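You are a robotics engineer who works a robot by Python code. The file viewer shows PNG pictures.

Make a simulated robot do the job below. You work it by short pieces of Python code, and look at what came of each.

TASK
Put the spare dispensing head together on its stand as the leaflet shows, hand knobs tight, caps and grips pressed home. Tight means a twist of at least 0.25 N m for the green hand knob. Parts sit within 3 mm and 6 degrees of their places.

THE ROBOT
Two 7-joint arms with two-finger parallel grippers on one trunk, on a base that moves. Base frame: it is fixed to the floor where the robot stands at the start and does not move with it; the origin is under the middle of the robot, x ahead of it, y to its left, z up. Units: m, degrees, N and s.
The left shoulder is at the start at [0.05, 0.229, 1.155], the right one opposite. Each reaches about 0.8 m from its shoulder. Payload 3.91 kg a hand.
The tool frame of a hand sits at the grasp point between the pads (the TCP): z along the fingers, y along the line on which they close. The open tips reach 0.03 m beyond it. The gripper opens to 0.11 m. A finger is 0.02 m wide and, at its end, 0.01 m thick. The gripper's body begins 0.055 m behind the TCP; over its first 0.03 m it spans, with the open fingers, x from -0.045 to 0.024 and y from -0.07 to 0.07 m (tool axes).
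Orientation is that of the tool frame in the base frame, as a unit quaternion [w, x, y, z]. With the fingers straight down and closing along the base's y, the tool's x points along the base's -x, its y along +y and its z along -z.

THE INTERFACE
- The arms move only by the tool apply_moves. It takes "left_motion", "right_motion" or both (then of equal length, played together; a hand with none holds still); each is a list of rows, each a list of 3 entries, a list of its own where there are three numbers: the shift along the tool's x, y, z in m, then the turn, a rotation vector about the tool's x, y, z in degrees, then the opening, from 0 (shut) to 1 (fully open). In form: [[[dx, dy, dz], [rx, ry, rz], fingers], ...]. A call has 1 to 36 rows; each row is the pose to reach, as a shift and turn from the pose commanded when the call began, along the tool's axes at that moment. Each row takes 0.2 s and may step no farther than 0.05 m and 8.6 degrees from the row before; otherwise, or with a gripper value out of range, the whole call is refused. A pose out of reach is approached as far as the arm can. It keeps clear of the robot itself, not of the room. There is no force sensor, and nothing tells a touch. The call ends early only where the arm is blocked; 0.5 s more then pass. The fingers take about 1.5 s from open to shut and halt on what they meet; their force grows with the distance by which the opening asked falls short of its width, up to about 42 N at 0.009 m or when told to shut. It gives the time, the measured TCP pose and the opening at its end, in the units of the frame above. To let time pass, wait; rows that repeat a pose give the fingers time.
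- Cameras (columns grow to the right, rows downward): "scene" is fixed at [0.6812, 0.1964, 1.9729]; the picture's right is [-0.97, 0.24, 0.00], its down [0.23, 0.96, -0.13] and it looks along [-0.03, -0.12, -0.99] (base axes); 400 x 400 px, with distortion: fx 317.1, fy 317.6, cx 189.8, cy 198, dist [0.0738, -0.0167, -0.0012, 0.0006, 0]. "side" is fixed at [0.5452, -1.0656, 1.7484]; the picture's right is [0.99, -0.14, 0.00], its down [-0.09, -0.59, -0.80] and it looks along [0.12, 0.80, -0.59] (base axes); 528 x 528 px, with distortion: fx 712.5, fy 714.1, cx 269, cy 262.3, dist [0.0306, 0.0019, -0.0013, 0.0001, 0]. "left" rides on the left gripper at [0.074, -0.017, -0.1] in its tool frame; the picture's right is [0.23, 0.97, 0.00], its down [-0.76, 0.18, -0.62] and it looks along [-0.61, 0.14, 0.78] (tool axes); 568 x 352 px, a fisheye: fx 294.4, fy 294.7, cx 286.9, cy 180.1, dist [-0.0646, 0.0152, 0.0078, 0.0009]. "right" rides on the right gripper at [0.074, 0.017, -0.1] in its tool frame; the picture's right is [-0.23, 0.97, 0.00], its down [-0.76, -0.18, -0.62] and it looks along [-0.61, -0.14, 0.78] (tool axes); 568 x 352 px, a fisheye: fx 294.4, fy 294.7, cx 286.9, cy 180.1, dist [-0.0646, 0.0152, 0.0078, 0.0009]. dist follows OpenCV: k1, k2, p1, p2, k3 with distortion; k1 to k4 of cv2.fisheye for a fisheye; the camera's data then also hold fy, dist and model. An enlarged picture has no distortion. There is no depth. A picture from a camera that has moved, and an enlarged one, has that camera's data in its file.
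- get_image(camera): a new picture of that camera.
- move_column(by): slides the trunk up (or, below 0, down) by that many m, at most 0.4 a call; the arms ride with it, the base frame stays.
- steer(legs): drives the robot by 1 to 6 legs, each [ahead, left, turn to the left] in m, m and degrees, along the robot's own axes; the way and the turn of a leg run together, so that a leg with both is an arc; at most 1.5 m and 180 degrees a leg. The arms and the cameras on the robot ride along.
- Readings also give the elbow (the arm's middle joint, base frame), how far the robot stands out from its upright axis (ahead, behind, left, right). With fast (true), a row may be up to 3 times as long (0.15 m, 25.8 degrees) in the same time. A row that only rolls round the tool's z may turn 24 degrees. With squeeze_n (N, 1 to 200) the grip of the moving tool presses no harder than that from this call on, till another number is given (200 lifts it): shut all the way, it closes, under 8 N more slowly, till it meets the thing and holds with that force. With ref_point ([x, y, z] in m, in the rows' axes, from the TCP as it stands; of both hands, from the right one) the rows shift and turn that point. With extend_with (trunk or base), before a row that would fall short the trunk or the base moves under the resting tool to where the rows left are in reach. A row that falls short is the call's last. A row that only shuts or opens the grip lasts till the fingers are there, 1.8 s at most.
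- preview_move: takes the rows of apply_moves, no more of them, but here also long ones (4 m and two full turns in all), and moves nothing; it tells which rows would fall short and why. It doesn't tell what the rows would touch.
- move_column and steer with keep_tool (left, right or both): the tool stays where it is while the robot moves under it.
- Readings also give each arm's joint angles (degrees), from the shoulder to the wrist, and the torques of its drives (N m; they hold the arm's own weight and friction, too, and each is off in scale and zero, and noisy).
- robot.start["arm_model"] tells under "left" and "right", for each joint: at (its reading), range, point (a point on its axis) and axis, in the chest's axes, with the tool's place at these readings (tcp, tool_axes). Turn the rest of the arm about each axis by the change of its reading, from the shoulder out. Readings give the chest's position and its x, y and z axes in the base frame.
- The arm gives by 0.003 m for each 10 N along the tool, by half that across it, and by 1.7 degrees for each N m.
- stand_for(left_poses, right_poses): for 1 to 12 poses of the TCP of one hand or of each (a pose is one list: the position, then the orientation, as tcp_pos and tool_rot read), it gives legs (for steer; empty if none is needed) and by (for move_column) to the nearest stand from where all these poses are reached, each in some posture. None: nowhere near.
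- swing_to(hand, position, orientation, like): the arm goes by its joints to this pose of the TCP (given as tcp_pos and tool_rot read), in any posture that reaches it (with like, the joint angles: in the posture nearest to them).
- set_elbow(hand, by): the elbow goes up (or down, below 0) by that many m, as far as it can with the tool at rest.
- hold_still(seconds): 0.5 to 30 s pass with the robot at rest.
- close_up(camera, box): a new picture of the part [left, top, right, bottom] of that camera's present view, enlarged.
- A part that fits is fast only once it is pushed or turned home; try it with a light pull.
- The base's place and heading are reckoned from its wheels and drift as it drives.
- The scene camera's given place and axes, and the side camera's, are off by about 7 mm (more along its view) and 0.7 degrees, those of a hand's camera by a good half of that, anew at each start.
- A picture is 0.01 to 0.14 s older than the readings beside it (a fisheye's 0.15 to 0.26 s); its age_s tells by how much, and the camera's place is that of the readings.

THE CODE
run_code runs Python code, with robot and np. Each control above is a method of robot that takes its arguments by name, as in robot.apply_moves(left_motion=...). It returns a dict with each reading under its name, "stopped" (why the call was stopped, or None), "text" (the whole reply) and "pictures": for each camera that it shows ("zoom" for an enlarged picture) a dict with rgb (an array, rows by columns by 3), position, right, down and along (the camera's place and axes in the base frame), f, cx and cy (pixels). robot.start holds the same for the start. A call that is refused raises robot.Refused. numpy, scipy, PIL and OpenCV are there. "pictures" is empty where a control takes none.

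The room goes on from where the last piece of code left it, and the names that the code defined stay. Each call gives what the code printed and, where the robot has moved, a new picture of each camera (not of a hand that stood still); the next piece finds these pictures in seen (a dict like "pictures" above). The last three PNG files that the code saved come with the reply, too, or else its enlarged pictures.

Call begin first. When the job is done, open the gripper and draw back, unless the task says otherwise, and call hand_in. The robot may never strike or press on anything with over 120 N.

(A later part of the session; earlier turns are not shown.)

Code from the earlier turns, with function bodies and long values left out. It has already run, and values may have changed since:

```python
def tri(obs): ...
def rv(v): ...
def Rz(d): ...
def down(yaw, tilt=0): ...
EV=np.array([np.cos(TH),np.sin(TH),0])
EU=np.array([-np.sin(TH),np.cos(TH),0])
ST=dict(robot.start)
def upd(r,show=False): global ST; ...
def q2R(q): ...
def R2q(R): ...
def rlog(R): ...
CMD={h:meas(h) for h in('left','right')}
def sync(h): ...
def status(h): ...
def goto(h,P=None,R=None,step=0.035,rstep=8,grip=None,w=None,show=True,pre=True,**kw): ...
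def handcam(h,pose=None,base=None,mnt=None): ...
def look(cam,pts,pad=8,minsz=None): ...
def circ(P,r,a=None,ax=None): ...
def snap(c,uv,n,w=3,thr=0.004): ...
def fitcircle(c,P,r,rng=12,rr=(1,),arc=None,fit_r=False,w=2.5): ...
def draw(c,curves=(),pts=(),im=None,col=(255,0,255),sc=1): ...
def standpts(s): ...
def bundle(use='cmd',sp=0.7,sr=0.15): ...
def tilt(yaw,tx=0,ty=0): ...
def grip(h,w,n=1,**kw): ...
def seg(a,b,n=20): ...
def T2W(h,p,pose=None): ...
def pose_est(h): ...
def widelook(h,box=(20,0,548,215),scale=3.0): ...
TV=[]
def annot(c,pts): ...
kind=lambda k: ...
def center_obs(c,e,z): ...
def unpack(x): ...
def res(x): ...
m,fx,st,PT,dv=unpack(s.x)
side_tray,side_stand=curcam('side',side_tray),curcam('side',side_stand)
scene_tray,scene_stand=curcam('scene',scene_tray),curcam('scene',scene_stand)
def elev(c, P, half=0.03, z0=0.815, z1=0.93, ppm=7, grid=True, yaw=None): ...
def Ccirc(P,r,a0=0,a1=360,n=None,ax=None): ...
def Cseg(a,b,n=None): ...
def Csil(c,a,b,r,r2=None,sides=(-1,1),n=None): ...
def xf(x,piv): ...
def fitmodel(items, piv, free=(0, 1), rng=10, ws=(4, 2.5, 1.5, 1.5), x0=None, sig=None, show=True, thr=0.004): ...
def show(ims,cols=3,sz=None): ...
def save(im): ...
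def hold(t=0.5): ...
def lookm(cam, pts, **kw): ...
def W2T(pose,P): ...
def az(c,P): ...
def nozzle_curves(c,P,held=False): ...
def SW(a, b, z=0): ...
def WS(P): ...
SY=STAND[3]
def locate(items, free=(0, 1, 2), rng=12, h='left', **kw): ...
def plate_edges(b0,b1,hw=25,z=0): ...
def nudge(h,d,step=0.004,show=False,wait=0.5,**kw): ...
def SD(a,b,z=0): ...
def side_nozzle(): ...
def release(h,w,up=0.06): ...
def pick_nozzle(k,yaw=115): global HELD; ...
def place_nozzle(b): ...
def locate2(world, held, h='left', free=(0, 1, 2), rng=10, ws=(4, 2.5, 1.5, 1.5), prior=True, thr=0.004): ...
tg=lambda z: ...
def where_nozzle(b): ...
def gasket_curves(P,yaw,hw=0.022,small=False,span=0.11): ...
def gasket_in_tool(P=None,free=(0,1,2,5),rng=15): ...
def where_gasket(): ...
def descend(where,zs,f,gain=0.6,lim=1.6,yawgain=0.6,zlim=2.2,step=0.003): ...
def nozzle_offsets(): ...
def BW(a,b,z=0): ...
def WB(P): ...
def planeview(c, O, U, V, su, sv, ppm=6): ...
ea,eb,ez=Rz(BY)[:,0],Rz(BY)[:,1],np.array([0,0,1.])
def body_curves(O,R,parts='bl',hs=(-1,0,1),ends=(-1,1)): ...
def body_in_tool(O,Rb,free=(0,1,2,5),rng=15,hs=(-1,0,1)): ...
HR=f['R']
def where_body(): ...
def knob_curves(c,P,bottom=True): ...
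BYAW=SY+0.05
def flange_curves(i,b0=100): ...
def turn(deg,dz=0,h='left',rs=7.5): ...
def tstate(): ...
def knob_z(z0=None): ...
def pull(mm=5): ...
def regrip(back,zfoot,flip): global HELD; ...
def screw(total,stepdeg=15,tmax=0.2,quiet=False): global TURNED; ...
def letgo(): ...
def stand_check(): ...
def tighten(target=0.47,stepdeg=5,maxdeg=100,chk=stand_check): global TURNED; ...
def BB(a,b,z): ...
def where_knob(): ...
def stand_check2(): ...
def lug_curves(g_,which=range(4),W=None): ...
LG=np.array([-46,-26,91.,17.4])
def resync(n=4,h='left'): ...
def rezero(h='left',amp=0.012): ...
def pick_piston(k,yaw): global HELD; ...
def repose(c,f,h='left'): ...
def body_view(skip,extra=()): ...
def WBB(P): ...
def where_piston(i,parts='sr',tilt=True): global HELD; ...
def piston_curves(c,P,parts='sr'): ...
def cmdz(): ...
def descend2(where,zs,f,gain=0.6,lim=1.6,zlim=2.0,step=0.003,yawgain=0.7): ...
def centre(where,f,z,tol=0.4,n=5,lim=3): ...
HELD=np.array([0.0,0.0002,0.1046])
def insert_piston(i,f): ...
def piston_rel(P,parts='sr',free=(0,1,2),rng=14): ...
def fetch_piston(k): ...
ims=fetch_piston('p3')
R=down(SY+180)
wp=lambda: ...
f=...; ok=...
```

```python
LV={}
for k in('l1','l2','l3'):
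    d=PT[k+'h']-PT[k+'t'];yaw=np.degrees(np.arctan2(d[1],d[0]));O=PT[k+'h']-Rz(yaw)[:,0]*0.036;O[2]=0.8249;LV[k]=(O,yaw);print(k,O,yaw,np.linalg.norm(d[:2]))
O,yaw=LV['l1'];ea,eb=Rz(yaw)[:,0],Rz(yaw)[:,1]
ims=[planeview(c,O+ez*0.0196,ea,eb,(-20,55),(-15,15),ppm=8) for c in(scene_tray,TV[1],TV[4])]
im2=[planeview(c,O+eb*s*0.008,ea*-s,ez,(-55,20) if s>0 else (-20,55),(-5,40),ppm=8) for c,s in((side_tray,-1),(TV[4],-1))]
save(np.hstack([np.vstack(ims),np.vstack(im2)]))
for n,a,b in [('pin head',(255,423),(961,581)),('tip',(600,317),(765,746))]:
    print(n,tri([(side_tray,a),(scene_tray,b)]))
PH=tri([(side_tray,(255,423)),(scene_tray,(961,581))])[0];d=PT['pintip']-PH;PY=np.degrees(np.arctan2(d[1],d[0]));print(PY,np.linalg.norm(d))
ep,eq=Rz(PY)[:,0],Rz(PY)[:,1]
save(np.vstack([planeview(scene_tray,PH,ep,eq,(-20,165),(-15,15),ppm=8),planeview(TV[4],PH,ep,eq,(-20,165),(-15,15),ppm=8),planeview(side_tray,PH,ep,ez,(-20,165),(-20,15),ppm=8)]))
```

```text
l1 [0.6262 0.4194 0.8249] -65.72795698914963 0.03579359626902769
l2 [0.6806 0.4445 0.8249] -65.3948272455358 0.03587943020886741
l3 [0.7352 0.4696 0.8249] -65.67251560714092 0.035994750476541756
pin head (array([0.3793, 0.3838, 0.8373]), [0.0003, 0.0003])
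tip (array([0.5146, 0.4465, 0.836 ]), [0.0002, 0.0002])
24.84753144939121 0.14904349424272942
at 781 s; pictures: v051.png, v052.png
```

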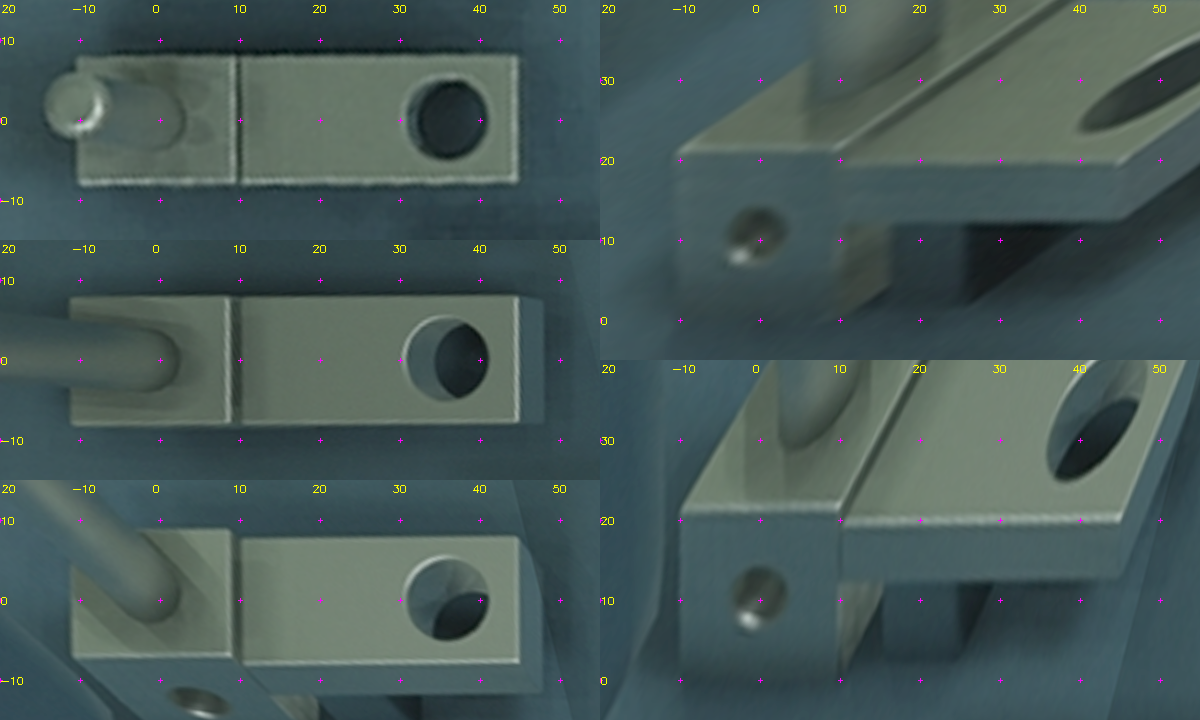

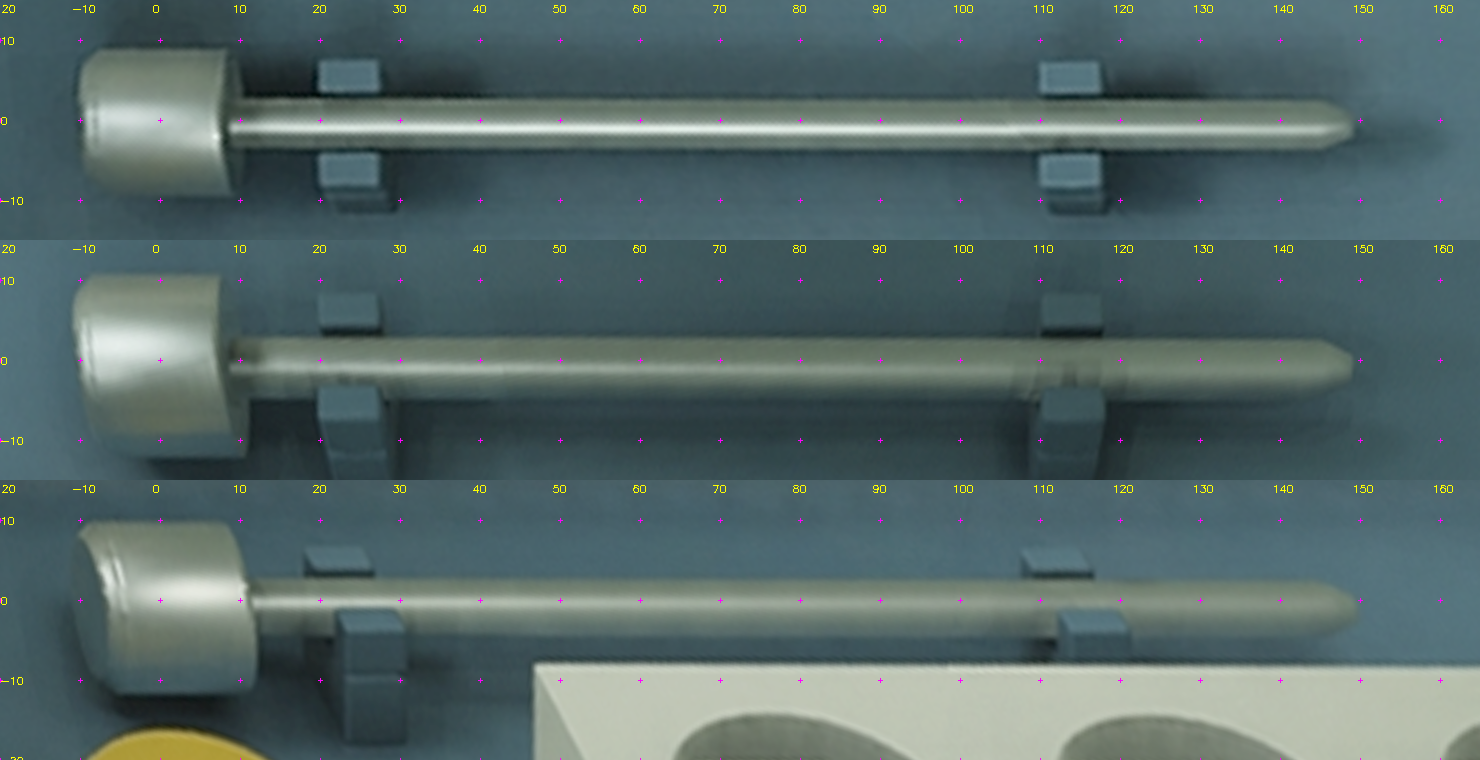

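```python
ODO=[np.eye(3),np.zeros(3)]
def meas(h): return ODO[0]@np.array(ST[h+'_tcp_pos'])+ODO[1],ODO[0]@q2R(ST[h+'_tool_rot'])
def drive(dv,du):
    hd=ST['robot x, y, heading'][2]+np.degrees(rlog(ODO[0])[2]);d=Rz(-hd)@(EV*dv+EU*du)
    p0=np.array(ST['robot x, y, heading']);upd(robot.steer(legs=[[float(d[0]),float(d[1]),0]]));print(p0,ST['robot x, y, heading']);sync('left');sync('right')
def lever_curves(c,O,R,parts='hae'):
    W=lambda a,b,z:O+R@np.array([a,b,z])*1e-3;cu=[]
    if 'h' in parts: cu+=[Ccirc(W(36,0,19.7),0.0051,ax=(R[:,0],R[:,1]),n=40)]
    if 'a' in parts: cu+=[Cseg(W(12,s*8,19.6),W(44,s*8,19.6),20) for s in(-1,1)]
    if 'e' in parts: cu+=[Cseg(W(45,-7,19.6),W(45,7,19.6),12)]
    if 'u' in parts: cu+=[Cseg(W(-9,s*8,20.9),W(9,s*8,20.9),12) for s in(-1,1)]
    if 'p' in parts: cu+=Csil(c,W(0,0,26),W(0,0,36),0.004,n=8)
    if 'P' in parts: cu+=Csil(c,W(0,0,26),W(0,0,65),0.004,n=25)
    return cu
def body_all():
    ch=look('left',[BB(a,b,z) for a,z in((-46,91),(24,70)) for b in(-68,68)],pad=22)
    cu=[Cseg(BB(24,-65,69.6),BB(24,65,69.6),50)]+[Cseg(BB(-20,s*68,69.6),BB(23,s*68,69.6),20) for s in(-1,1)]+lug_curves(LG)
    return ch,cu
def register(pairs):
    # pairs: (true world point, the same point as found with the present frame)
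    A=np.array([p[1][:2] for p in pairs]);B=np.array([p[0][:2] for p in pairs]);a=A-A.mean(0);b=B-B.mean(0)
    th=np.degrees(np.arctan2((a[:,0]*b[:,1]-a[:,1]*b[:,0]).sum(),(a*b).sum()));Q=Rz(th);t=np.r_[B.mean(0),0]-Q@np.r_[A.mean(0),0]
    print('register',round(th,3),np.round((B.mean(0)-A.mean(0))*1e3,1),'res',np.round((A@Q[:2,:2].T+t[:2]-B)*1e3,1).tolist())
    ODO[0],ODO[1]=Q@ODO[0],Q@ODO[1]+t
    for h in CMD: CMD[h]=(Q@CMD[h][0]+t,Q@CMD[h][1])
def reregister(tray_pt,tray_curves):
    goto('left',BB(-10,0,175),down(SY+180),grip=1.0,show=False);hold()
    ch,cu=body_all();ch=handcam('left',meas('left'),ch);f1=fitmodel([(ch,cu)],BB(0,0,80),free=(0,1,2,5),rng=45,sig=[15,15,1,1,1,2])
    goto('left',[0.64,0.05,1.06],down(170),show=False)
    goto('left',np.r_[tray_pt[:2],0.98],down(130),show=False);hold()
    ch=handcam('left',meas('left'),look('left',[tray_pt],minsz=200));f2=fitmodel([(ch,tray_curves(ch))],tray_pt,free=(0,1,2),rng=45,sig=[15,15,1,1,1,2])
    assert f1['inl']>0.5 and f2['inl']>0.4
    register([(BB(0,0,80),f1['P']),(tray_pt,f2['P'])]);return f1['ims']+f2['ims']
drive(0.012,0.135);rezero()
ims=reregister(PT['l1h'],lambda c:sum([lever_curves(c,LV[k][0],Rz(LV[k][1])) for k in('l1','l2')],[]));show(ims)
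```

```text
[  0.2085  -0.2294 -15.4   ] [0.1621, -0.107, -15.2]
resync [ 1.2  0.  -0.1] [-0.01 -0.14 -0.09]
fit [ 0.24 -0.64 -0.64  0.    0.   -0.13] P [ 0.7073 -0.2304  0.9572] inl 0.98 mad 0.16
fit [-0.34 -0.79 -0.24  0.    0.    0.  ] P [0.6407 0.3858 0.8442] inl 1.00 mad 0.11
register -0.055 [0.1 0.7] res [[-0.0, 0.0], [0.0, -0.0]]
at 797 s; pictures: scene, right, left, side, v053.png
```

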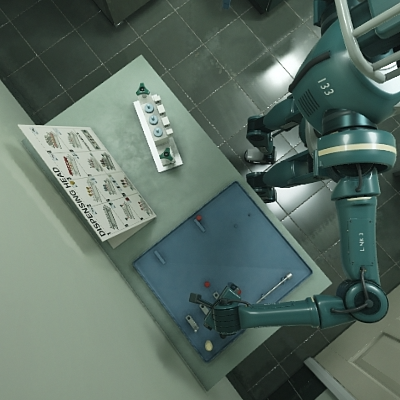

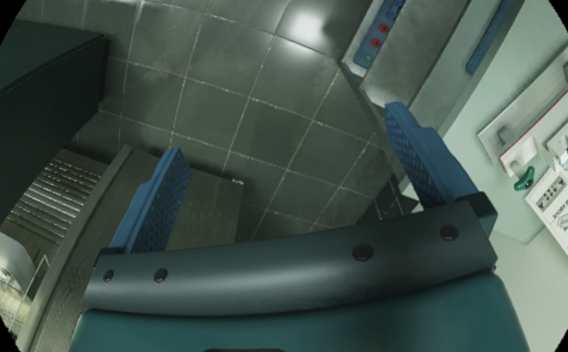

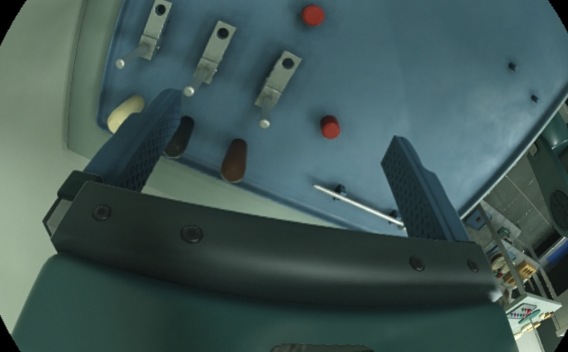

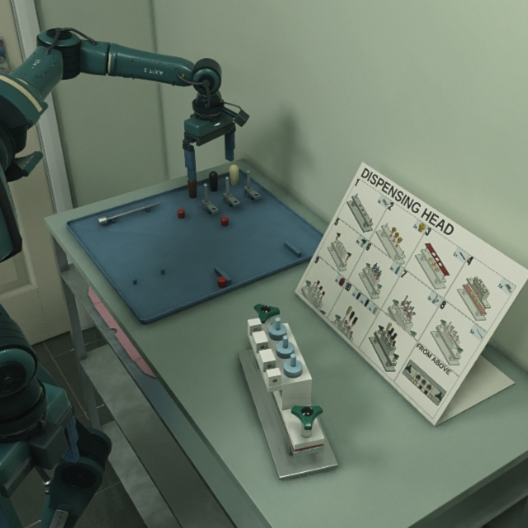

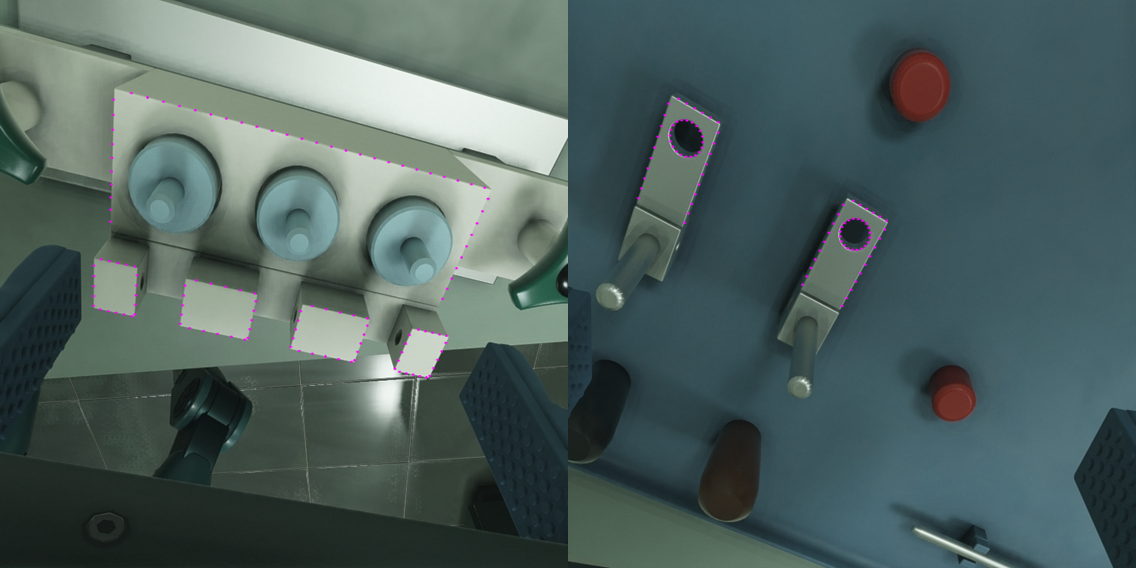

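```python
upd(robot.move_column(by=1.165-ST['chest position'][2],keep_tool='left'));print(status('left'),ST['chest position'])
def lever_rel(O,Rl,free=(0,1,2,5),rng=20,parts='hae'):
    c=look('left',[O+Rl@[0.045,0,0.02],O+Rl@[-0.01,0,0.02]],pad=15);f=fitmodel([(c,lever_curves(c,O,Rl,parts))],O+Rl@[0.03,0,0.02],free=free,rng=rng,show=False,sig=[3,3,1.5,2,2,2])
    f['t']=W2T(CMD['left'],f['T'](O));f['R']=CMD['left'][1].T@rv(np.radians(f['x'][3:]))@Rl;print('lever in tool',np.round(f['t']*1e3,2),np.round(f['x'][3:],2),round(f['inl'],2));return f
def pick_lever(k):
    global HELD,HR
    O,yaw=LV[k];Rl=Rz(yaw);R=down(yaw+180)
    goto('left',O+[0,0,0.15],R,grip=0.03/0.11,show=False);goto('left',O+[0,0,0.108],R,step=0.015);hold()
    f=lever_rel(O,Rl);assert f['inl']>0.6 and np.abs(f['x']).max()<4
    goto('left',O+[0,0,0.065]+np.r_[f['x'][:2]*0.6e-3,0],R,step=0.008,show=False);hold()
    for i in range(4):
        f=lever_rel(O,Rl);e=f['t']-[0,0,0.065]
        if abs(e[1])<0.0004 and abs(e[0])<0.001 and abs(e[2])<0.0015: break
        nudge('left',CMD['left'][1]@e*0.8)
    w=grip('left',0.0,squeeze_n=30);print('w',w);assert 0.005<w<0.0095
    nudge('left',[0,0,0.02],step=0.004)
    f=lever_rel(T2W('left',f['t']),Rl);HELD,HR=f['t'],f['R']
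    goto('left',CMD['left'][0]*[1,1,0]+[0,0,1.0],step=0.015,show=False)
    return f['ims']
def lever_R(): # tool orientation that sets the held lever's yaw to the body's
    R=down(SY+180);x=(R@HR)[:,0];return Rz(BYAW-np.degrees(np.arctan2(x[1],x[0])))@R
def carry_lever(i):
    goto('left',[0.63,0.20,1.06],down(140),step=0.025,show=False);goto('left',[0.65,-0.03,1.12],down(175),step=0.025,show=False)
    R=lever_R();goto('left',BB(-36,44*i,165)-R@HELD,R,step=0.02,show=False);goto('left',BB(-36,44*i,103)-R@HELD,R,step=0.012);hold()
ims=pick_lever('l1');carry_lever(1)
O=T2W('left',HELD);Rl=CMD['left'][1]@HR
cs=look('side',[O+[0,0,0.01]]);fl=body_view(1);show(ims+fl['ims']+[draw(cs,[k[0] for k in lever_curves(cs,O,Rl,'haeup')])])
```

```text
left P[0.6394 0.3877 0.9805] dP(mm)[-1.9  0.4  0.5] dR[0.05 0.1  0.05] w=0.1100 q=[78.5, 96.1, -78.8, 87.7, -88.7, 89.8, -42.9] [0.1607, -0.1048, 1.1645]
left P[0.6251 0.4202 0.9333] dP(mm)[-1.1  0.7  0.4] dR[-0.07  0.32  0.01] w=0.0296 q=[73.2, 98.3, -83.9, 84.6, -86.5, 80.0, -64.1]
lever in tool [  0.53  -2.23 107.4 ] [0.   0.   0.23] 0.73
lever in tool [ 0.06 -0.09 66.4 ] [0.   0.   0.35] 0.82
w 0.0072
lever in tool [ 0.05  0.15 66.37] [0.   0.   0.45] 0.71
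left P[ 0.6647 -0.1894  1.048 ] dP(mm)[-1.6  0.6  0.8] dR[ 0.1   0.23 -0.12] w=0.0072 q=[98.3, 17.6, -89.4, 78.5, -82.7, 94.7, 82.6]
at 821 s; pictures: scene, right, left, side, v054.png
```

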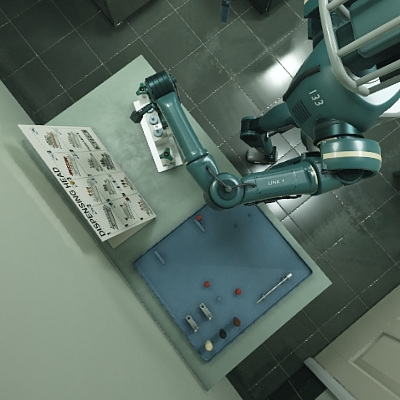

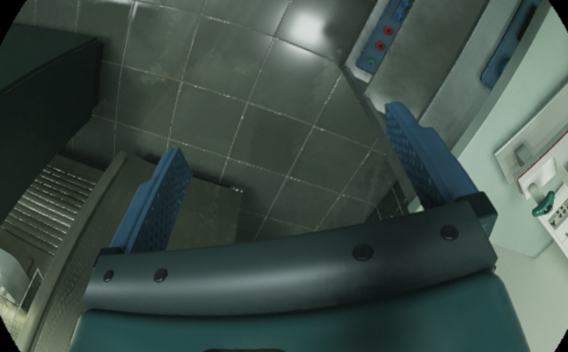

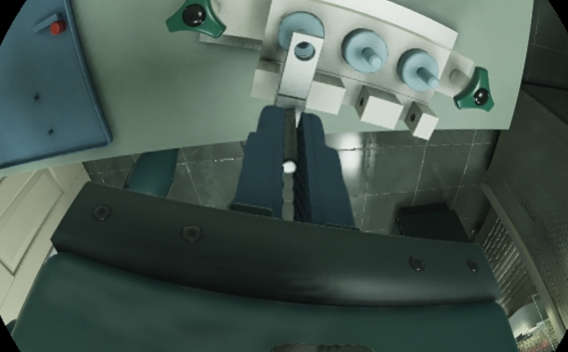

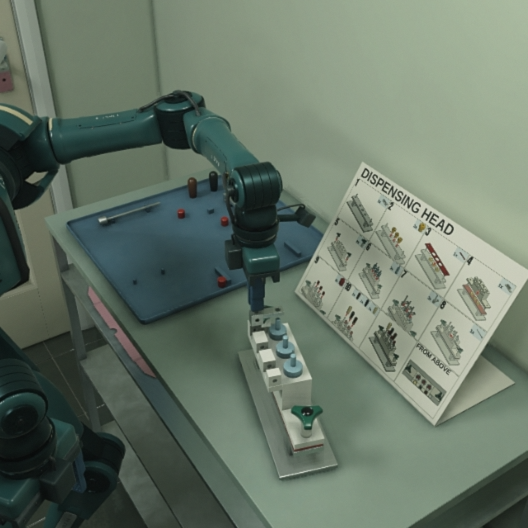

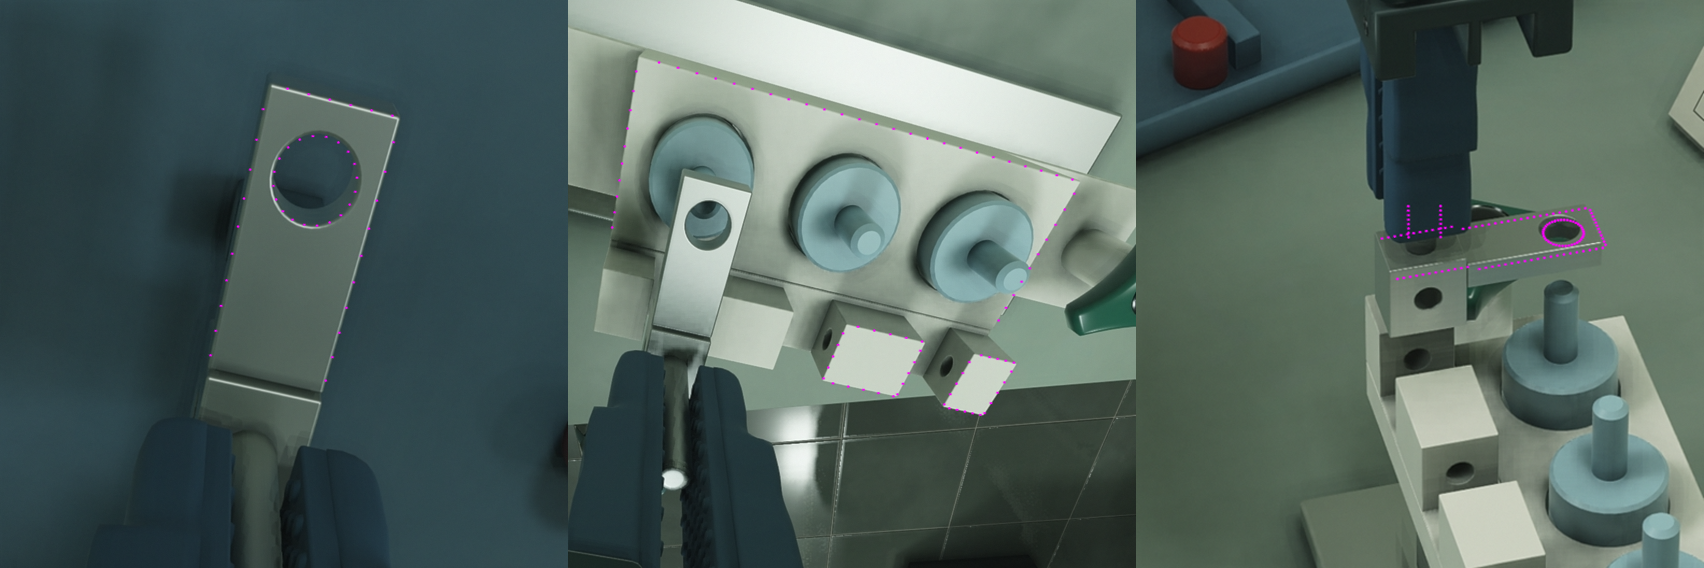

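```python
def lever_curves(c,O,R,parts='hae'):
    W=lambda a,b,z:O+R@np.array([a,b,z])*1e-3;cu=[]
    if 'h' in parts: cu+=[Ccirc(W(36,0,19.7),0.0053,ax=(R[:,0],R[:,1]),n=40)]
    if 'a' in parts: cu+=[Cseg(W(12,s*7.95,19.55),W(44,s*7.95,19.55),20) for s in(-1,1)]
    if 'e' in parts: cu+=[Cseg(W(45,-7,19.55),W(45,7,19.55),12)]
    if 'x' in parts: cu+=[Ccirc(W(0,-8,10.6),0.0035,ax=(R[:,0],R[:,2]),n=30),Cseg(W(-9,-8,0.1),W(9,-8,0.1),14)]
    if 'v' in parts: cu+=[Cseg(W(14,-8,12.8),W(44,-8,12.8),14)]
    if 'P' in parts: cu+=Csil(c,W(0,0,26),W(0,0,65),0.004,n=25)
    return cu
def stem_pos(i):
    cs=look('side',[BB(0,44*i,95)]);P=BB(0,44*i,8.7);a=az(cs,P)
    f=fitmodel([(cs,Csil(cs,P+[0,0,0.076],P+[0,0,0.091],0.0045,n=15)+[Ccirc(P+[0,0,0.071],0.015,a-80,a+80)]+Csil(cs,P+[0,0,0.063],P+[0,0,0.07],0.015,n=8))],P,rng=5,show=False);return WBB(f['P'])-[0,44*i,0],f['inl']
print([stem_pos(i) for i in(-1,0,1)])
DONE=[]
def where_lever(i,low=False):
    global HELD,HR
    fl=body_view(i);O=T2W('left',HELD,fl['pose']);Rl=fl['pose'][1]@HR
    ch=repose(look('left',T2W('left',[HELD+HR@[0.045,0,0.02],HELD+HR@[-0.01,0,0.02]]),pad=15),fl);cs=look('side',[O+Rl@[0.02,0,0.01]])
    f=fitmodel([(ch,lever_curves(ch,O,Rl,'hae')),(cs,lever_curves(cs,O,Rl,'hae' if low else 'haexv'))],O,free=range(6),rng=7,show=False,sig=[1.5,1.5,1,.5,.3,1])
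    Rl=rv(np.radians(f['x'][3:]))@Rl;HELD=W2T(fl['pose'],f['P']);HR=fl['pose'][1].T@Rl
    hub=WBB(f['P'])-[-36,44*i,0];eye=WBB(f['P']+Rl@[0.036,0,0.013])-[0,44*i,13];f['e']=hub;f['dy']=np.degrees((eye[1]-hub[1])/36);f['ims']+=fl['ims']
    tl=np.degrees(rlog(Rz(BYAW).T@Rl))
    print('hub',np.round(hub,2),'eye',np.round(eye,2),'rot',np.round(tl,1),'inl',fl['inl'],round(f['inl'],2),'held',np.round(HELD*1e3,1),'true-cmd',np.round(fl['x'][:3],1));return f
wl=lambda:where_lever(1);f=wl();ims=f['ims']
f,ok=descend2(wl,[96],f,lim=2.5);f,ok=centre(wl,f,93.5,tol=0.4,n=4);print(ok);show(f['ims'])
```

```text
[(array([0.4808, 1.5728, 8.7   ]), np.float64(0.7916666666666666)), (array([0.3488, 0.9899, 8.7   ]), np.float64(0.8472222222222222)), (array([0.3787, 2.048 , 8.7   ]), np.float64(0.75))]
hub [ -1.17   0.06 104.41] eye [ -0.94   0.49 103.76] rot [-2.2  1.  -0.1] inl [0.97] 0.59 held [ 0.1  0.7 64.7] true-cmd [-1.2  0.5 -0.3]
hub [-0.11  0.17 96.67] eye [ 0.25  0.43 95.62] rot [-0.6  1.7  0.2] inl [0.96] 0.63 held [-0.   0.7 64. ] true-cmd [-0.7  0.7  0.1]
hub [ 0.27  0.97 92.96] eye [ 0.65  1.16 91.85] rot [-0.5  1.7  0.1] inl [0.96] 0.64 held [-0.1  0.7 64. ] true-cmd [-0.5  1.6 -0.6]
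hub [ 0.   -0.01 92.86] eye [ 0.41 -0.07 91.67] rot [-0.5  1.9 -0.3] inl [0.96] 0.58 held [-0.1  0.7 64. ] true-cmd [-0.4  1.2 -0.6]
True
at 825 s; pictures: scene, left, side, v055.png
```

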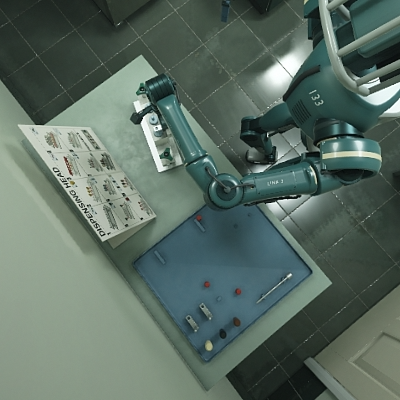

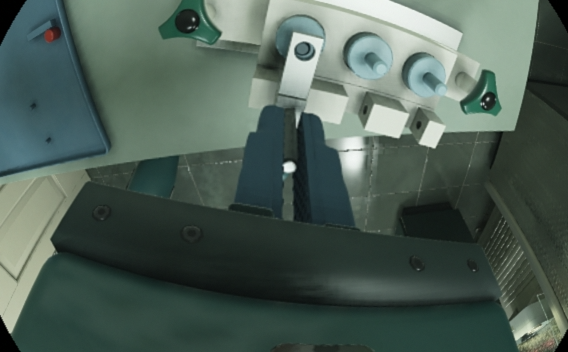

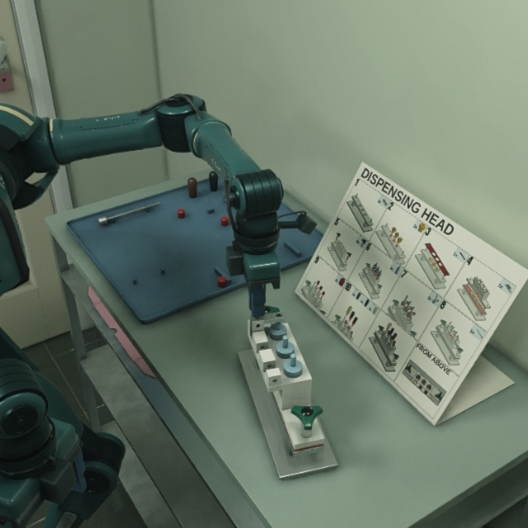

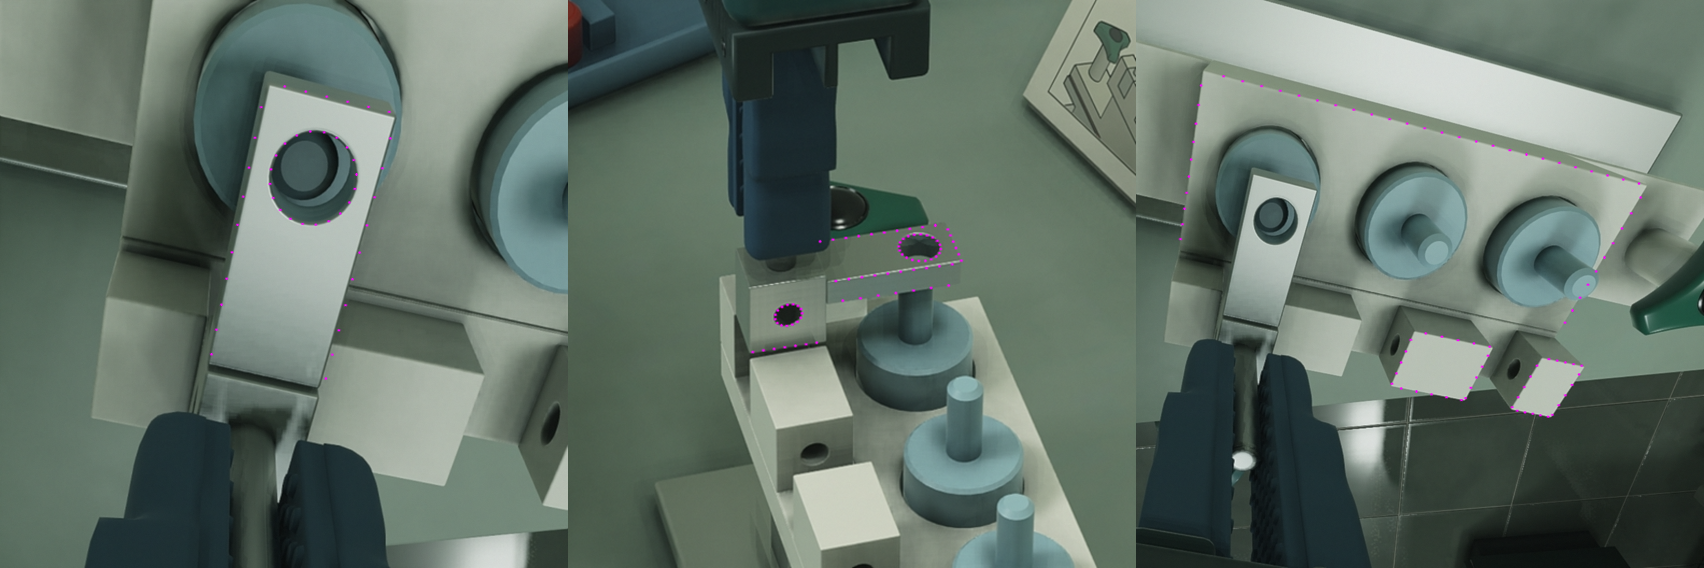

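```python
fl=body_view(1);Rt=fl['pose'][1];O=T2W('left',[0,0,0.065],fl['pose']);Rl=Rz(BYAW)
ch=repose(look('left',T2W('left',[[0.045,0,0.045],[-0.01,0,0.045]]),pad=15),fl);cs=look('side',[O+Rl@[0.02,0,0.01]])
f1=fitmodel([(ch,lever_curves(ch,O,Rl,'hae'))],O,free=(0,1,2,5),rng=10);print(W2T(fl['pose'],f1['P'])*1e3,WBB(f1['P']))
O1=f1['P'];R1=Rz(f1['x'][5])@Rl
im1=draw(ch,[k[0] for k in lever_curves(ch,O1,R1,'hae')],sc=2)
im2=draw(cs,[k[0][::2] for k in lever_curves(cs,O1,R1,'haexv')+lug_curves(LG)],sc=4)[700:1836,500:1636]
save(np.hstack([im1[:,250:950],im2]))
```

```text
fit [-0.21 -0.24 -2.95  0.    0.   -1.03] P [ 0.6662 -0.1896  0.9667] inl 0.58 mad 0.16
[-0.2259  0.2166 67.9464] [-36.0946  44.4945  88.9073]
at 825 s; pictures: v056.png
```

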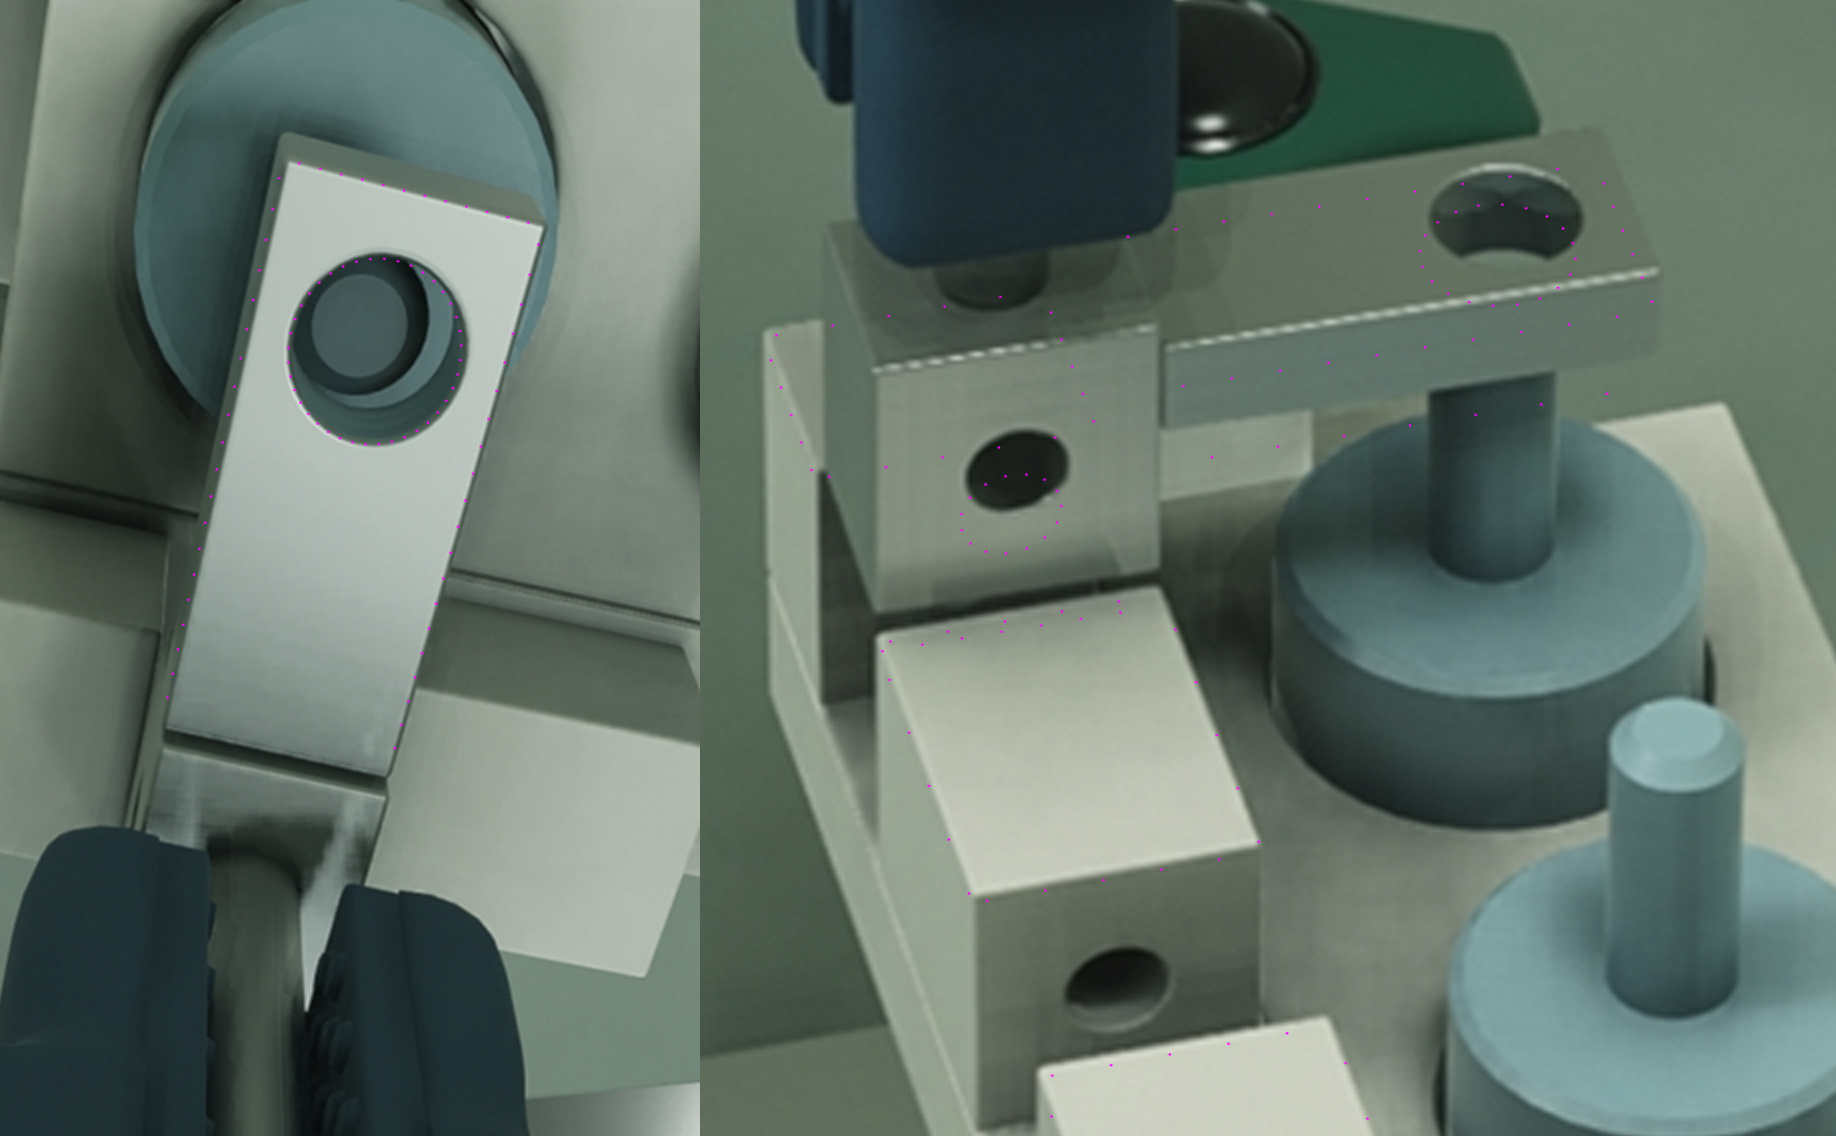

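```python
def eye_in_tool(zt):
    Pe=T2W('left',[HELD[0]+0.036,0,zt-0.0197]);c=look('left',[Pe]);f=fitcircle(c,Pe,0.0054,rng=22,rr=(0.97,1,1.03),fit_r=True)
    return W2T(CMD['left'],f['P']),f,draw(c,[circ(f['P'],f['r'])])
def lever_z(i):
    fl=body_view(i);O=T2W('left',HELD,fl['pose']);Rl=fl['pose'][1]@HR;cs=look('side',[O+Rl@[0.02,0,0.01]])
    f=fitmodel([(cs,lever_curves(cs,O,Rl,'hx'))],O,free=(0,2),rng=10,show=False);return W2T(fl['pose'],f['P'])[2]+0.0004,f['inl']
def set_held(i):
    global HELD,HR,EYE0
    HELD=np.array([0,0,0.0648]);HR=down(180).T
    for it in range(2):
        t,f,im=eye_in_tool(HELD[2]);ang=np.degrees(np.arcsin(t[1]/0.036));HELD[0]=t[0]-0.036;HR=rv([0,0,np.radians(ang)])@down(180).T
        z,inl=lever_z(i);HELD[2]=z
    EYE0=t;print('held',np.round(HELD*1e3,2),'yaw',round(ang,2),'r',round(f['r']*1e3,2),f['n'],inl);return im
def where_lever(i):
    extra=lug_curves(LG,[j for j in(i+1,i+2)])
    fl=body_view(i,extra);t,fe,im=eye_in_tool(HELD[2]);sl=(t-EYE0)*1e3
    if fe['n']<50 or np.abs(sl).max()>2: t=EYE0
    hub=WBB(T2W('left',HELD,fl['pose']))-[-36,44*i,0];eye=WBB(T2W('left',t,fl['pose']))-[0,44*i,19.7]
    print('hub',np.round(hub,2),'eye',np.round(eye,2),'slip',np.round(sl[:2],2),fe['n'],fl['inl'],'true-cmd',np.round(fl['x'][:3],1),ST['left_joint torques'])
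    return dict(e=hub,dy=np.degrees((eye[1]-0.2-hub[1])/36),ims=[im]+fl['ims'])
im=set_held(1);f=wl();f,ok=centre(wl,f,93.5,tol=0.35,n=4);print(ok)
if ok: f,ok=descend2(wl,[91,88.5,85,80,75,71.5,69],f,gain=0.5,lim=1.3,zlim=2.2,step=0.002)
show(f['ims']+[look('side',[BB(-18,44,85)])])
```

```text
held [ 0.48  0.   65.05] yaw -0.25 r 5.39 90 0.7261904761904762
hub [ 0.64  0.73 91.82] eye [ 0.68 -0.01 91.75] slip [ 0.01 -0.  ] 90 [0.85] true-cmd [-0.4  1.3 -0.6] [15.96, 0.25, 5.45, -0.35, -0.08, -0.04, 0.02]
hub [ 0.24 -0.33 93.54] eye [ 0.29 -0.44 93.47] slip [ 0.01 -0.01] 90 [0.87] true-cmd [-0.4  0.6  0. ] [15.94, 0.8, 5.69, -0.46, -0.11, -0.02, 0.02]
hub [-0.64  0.07 94.19] eye [-0.61  0.28 94.16] slip [ 0.01 -0.02] 90 [0.87] true-cmd [-1.2  0.8  0.7] [16.34, 0.27, 5.83, -0.6, -0.08, -0.04, 0.03]
hub [-0.58  0.04 93.83] eye [-0.53  0.24 93.76] slip [ 0.01 -0.01] 90 [0.88] true-cmd [-1.4  0.7  0.3] [16.11, 0.38, 5.67, -0.63, -0.1, 0.0, 0.06]
hub [-0.58  0.03 93.86] eye [-0.53  0.23 93.79] slip [ 0.01 -0.02] 90 [0.88] true-cmd [-1.8  0.7  0.4] [16.63, 0.55, 5.67, -0.57, -0.11, -0.06, 0.02]
False
at 829 s; pictures: scene, side, v057.png
```

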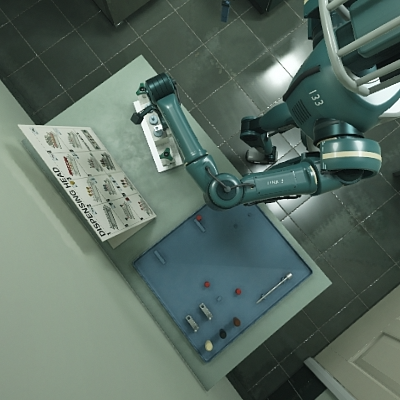

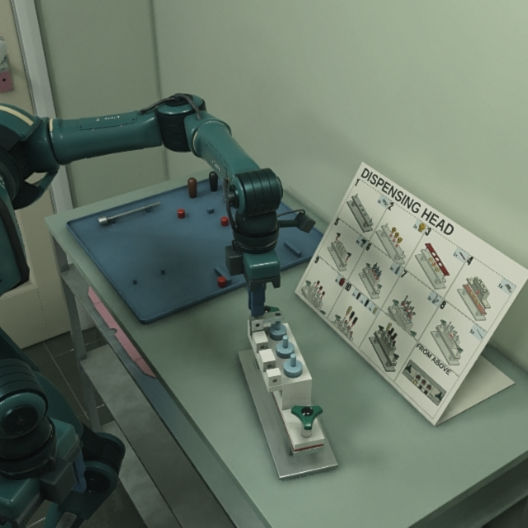

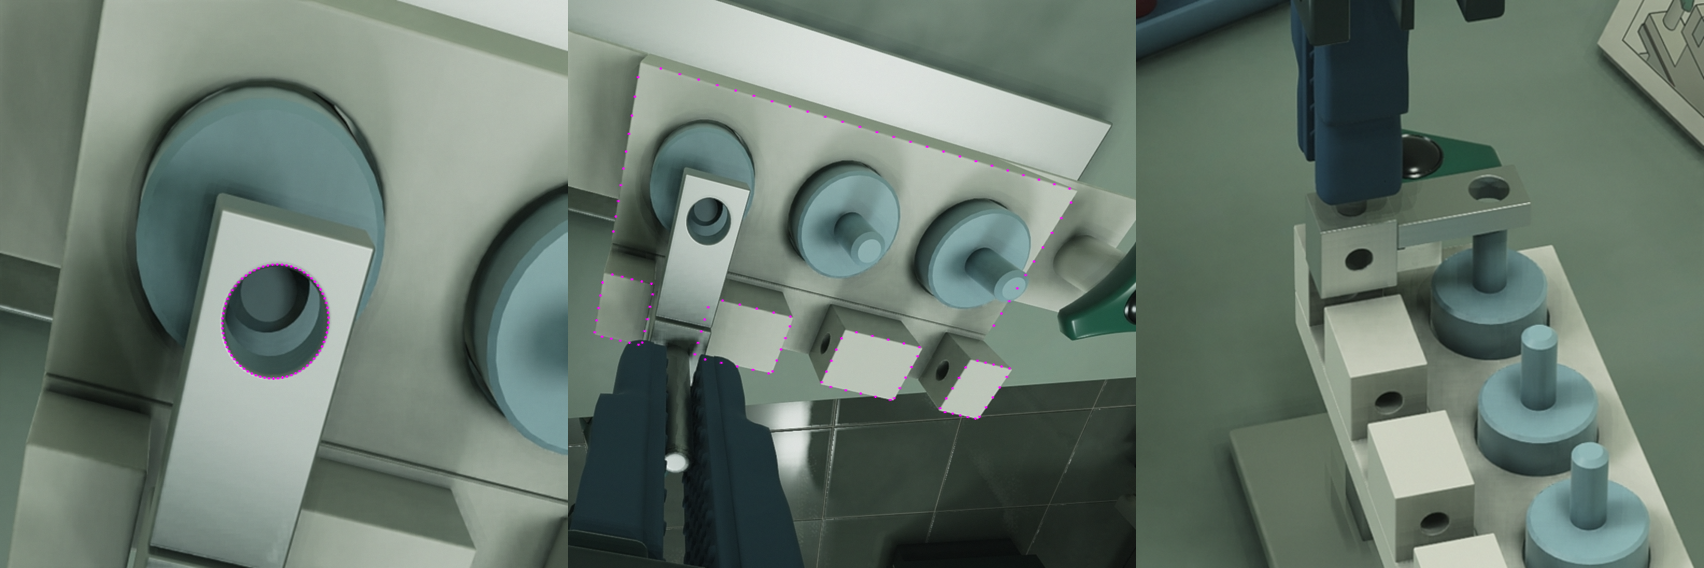

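```python
f['e'][0]*=0.3
f,ok=descend2(wl,[91.5,89,85,80,75,71.5,69],f,gain=0.5,lim=1.3,zlim=2.2,step=0.002)
show(f['ims']+[look('side',[BB(-18,44,85)])])
```

```text
hub [ 0.77  0.53 91.09] eye [ 0.81  0.72 91.02] slip [ 0.01 -0.01] 90 [0.84] true-cmd [-0.6  1.4 -0.4] [16.4, 0.75, 5.75, -0.47, -0.1, 0.0, 0.04]
hub [ 0.42  0.56 89.12] eye [ 0.47  0.73 89.05] slip [0.   0.01] 90 [0.84] true-cmd [-0.6  1.7  0.1] [16.4, -0.15, 5.63, -0.56, -0.11, 0.07, 0.04]
hub [ 0.79 -0.35 84.52] eye [ 0.83 -0.19 84.45] slip [ 0.01 -0.01] 90 [0.85] true-cmd [ 0.1  1.  -0.5] [16.72, -0.65, 6.18, -0.68, -0.09, -0.58, 0.04]
hub [-0.12 -0.35 81.19] eye [-0.06 -0.1  81.12] slip [ 0.02 -0.06] 90 [0.88] true-cmd [-0.4  0.9  1.2] [16.14, 0.84, 5.81, -0.49, -0.07, -0.06, 0.03]
hub [ 0.23 -0.3  75.95] eye [ 0.36 -0.15 75.84] slip [0.07 0.04] 70 [0.87] true-cmd [-0.1  0.8  1. ] [16.42, 0.5, 5.69, -0.33, -0.1, -0.05, 0.05]
hub [ 0.02  0.52 72.26] eye [-0.11  0.75 72.19] slip [-0.17 -0.05] 65 [0.88] true-cmd [-0.3  1.4  0.8] [16.27, 0.98, 5.79, -0.34, -0.1, 0.08, 0.06]
hub [-0.33 -0.25 69.82] eye [-0.17 -0.22 69.74] slip [0.12 0.17] 56 [0.89] true-cmd [-0.6  0.9  0.8] [14.9, -0.17, 4.7, -0.21, -0.04, -0.03, 0.05]
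at 839 s; pictures: scene, left, side, v058.png
```

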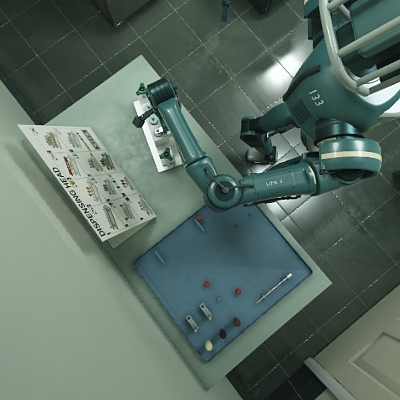

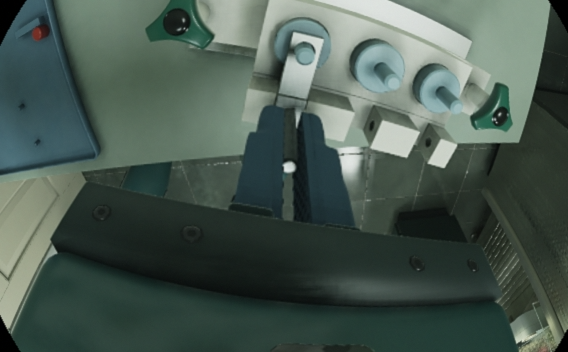

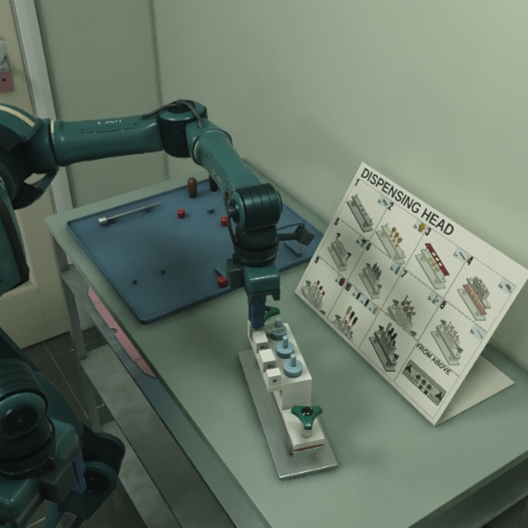

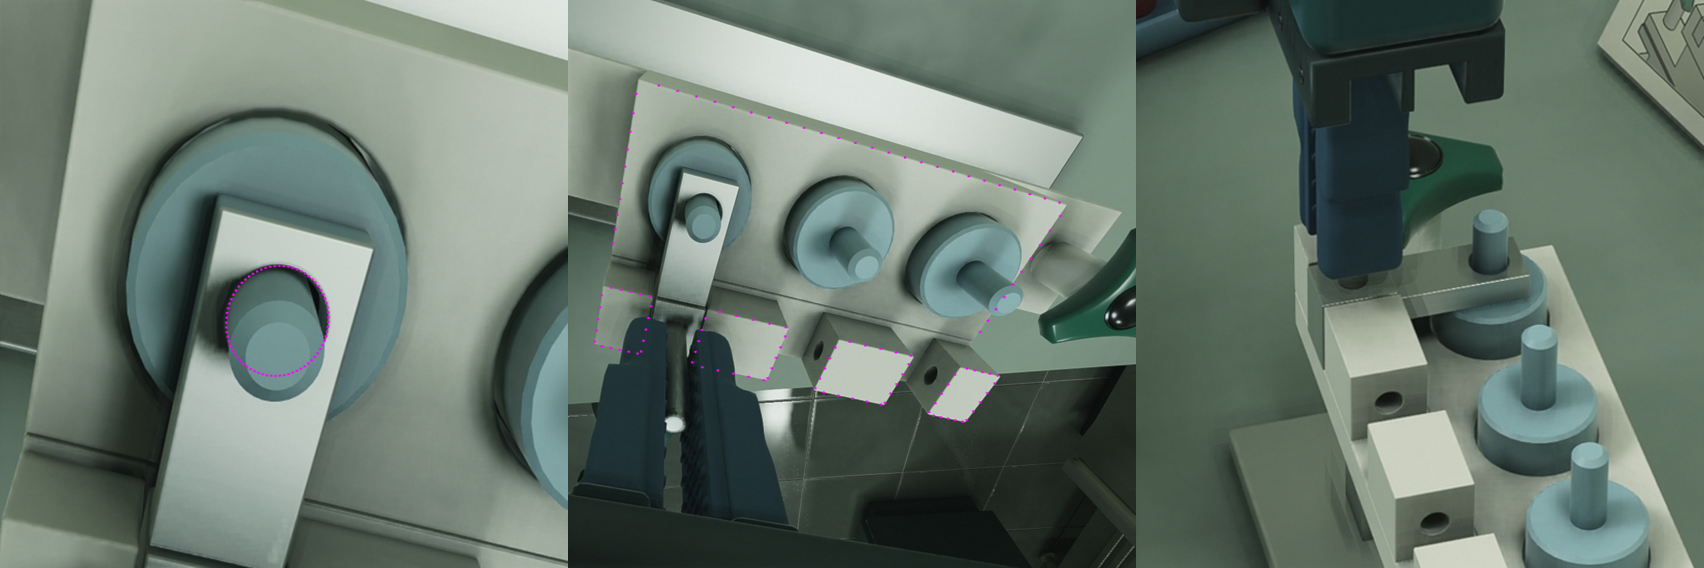

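```python
def lever_curves(c,O,R,parts='hae'):
    W=lambda a,b,z:O+R@np.array([a,b,z])*1e-3;cu=[]
    if 'h' in parts: cu+=[Ccirc(W(36,0,19.7),0.00538,ax=(R[:,0],R[:,1]),n=60)]
    if 'a' in parts: cu+=[Cseg(W(12,s*7.75,19.6),W(44,s*7.75,19.6),14) for s in(-1,1)]
    if 'e' in parts: cu+=[Cseg(W(44.8,-7,19.6),W(44.8,7,19.6),8)]
    if 'x' in parts: cu+=[Ccirc(W(0,-8,10.6),0.0035,ax=(R[:,0],R[:,2]),n=30),Cseg(W(-9,-8,0.1),W(9,-8,0.1),14)]
    if 'P' in parts: cu+=Csil(c,W(0,0,26),W(0,0,65),0.004,n=25)
    return cu
def leave_stand():
    goto('left',[0.65,-0.03,1.10],down(170),show=False);goto('left',[0.64,0.22,1.03],down(135),show=False)
release('left',0.022,0.075);hold();i0=look('side',[BB(-18,44,95)])
leave_stand();resync(4)
ims=pick_lever('l2');carry_lever(0)
wl=lambda:where_lever(0);im=set_held(0);f=wl();show([i0]+f['ims'])
```

```text
resync [-0.6  1.6  0. ] [-0.04  0.06  0.  ]
left P[0.6802 0.4439 0.9329] dP(mm)[-0.4 -0.6  0. ] dR[ 0.16  0.03 -0.01] w=0.0300 q=[78.9, 86.8, -86.6, 65.1, -87.5, 82.9, -71.8]
lever in tool [  0.47  -0.2  110.53] [0.   0.   0.25] 0.77
lever in tool [ 0.05  0.33 65.87] [0.   0.   0.15] 0.73
w 0.0072
lever in tool [ 0.03  0.37 66.12] [0.   0.   0.21] 0.84
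left P[ 0.6726 -0.233   1.0465] dP(mm)[ 1.3  0.4 -0.4] dR[-0.1  -0.35 -0.02] w=0.0072 q=[98.9, 9.2, -90.8, 68.3, -82.4, 93.7, 81.0]
held [ 0.13  0.   65.27] yaw 0.18 r 5.39 90 0.6346153846153846
hub [  0.94   1.33 104.47] eye [  0.89   1.17 104.57] slip [ 0.01 -0.  ] 90 [0.87] true-cmd [0.5 1.1 0.6] [17.06, 0.36, 5.49, -0.51, -0.13, -0.02, 0.0]
at 871 s; pictures: scene, left, side, v059.png
```

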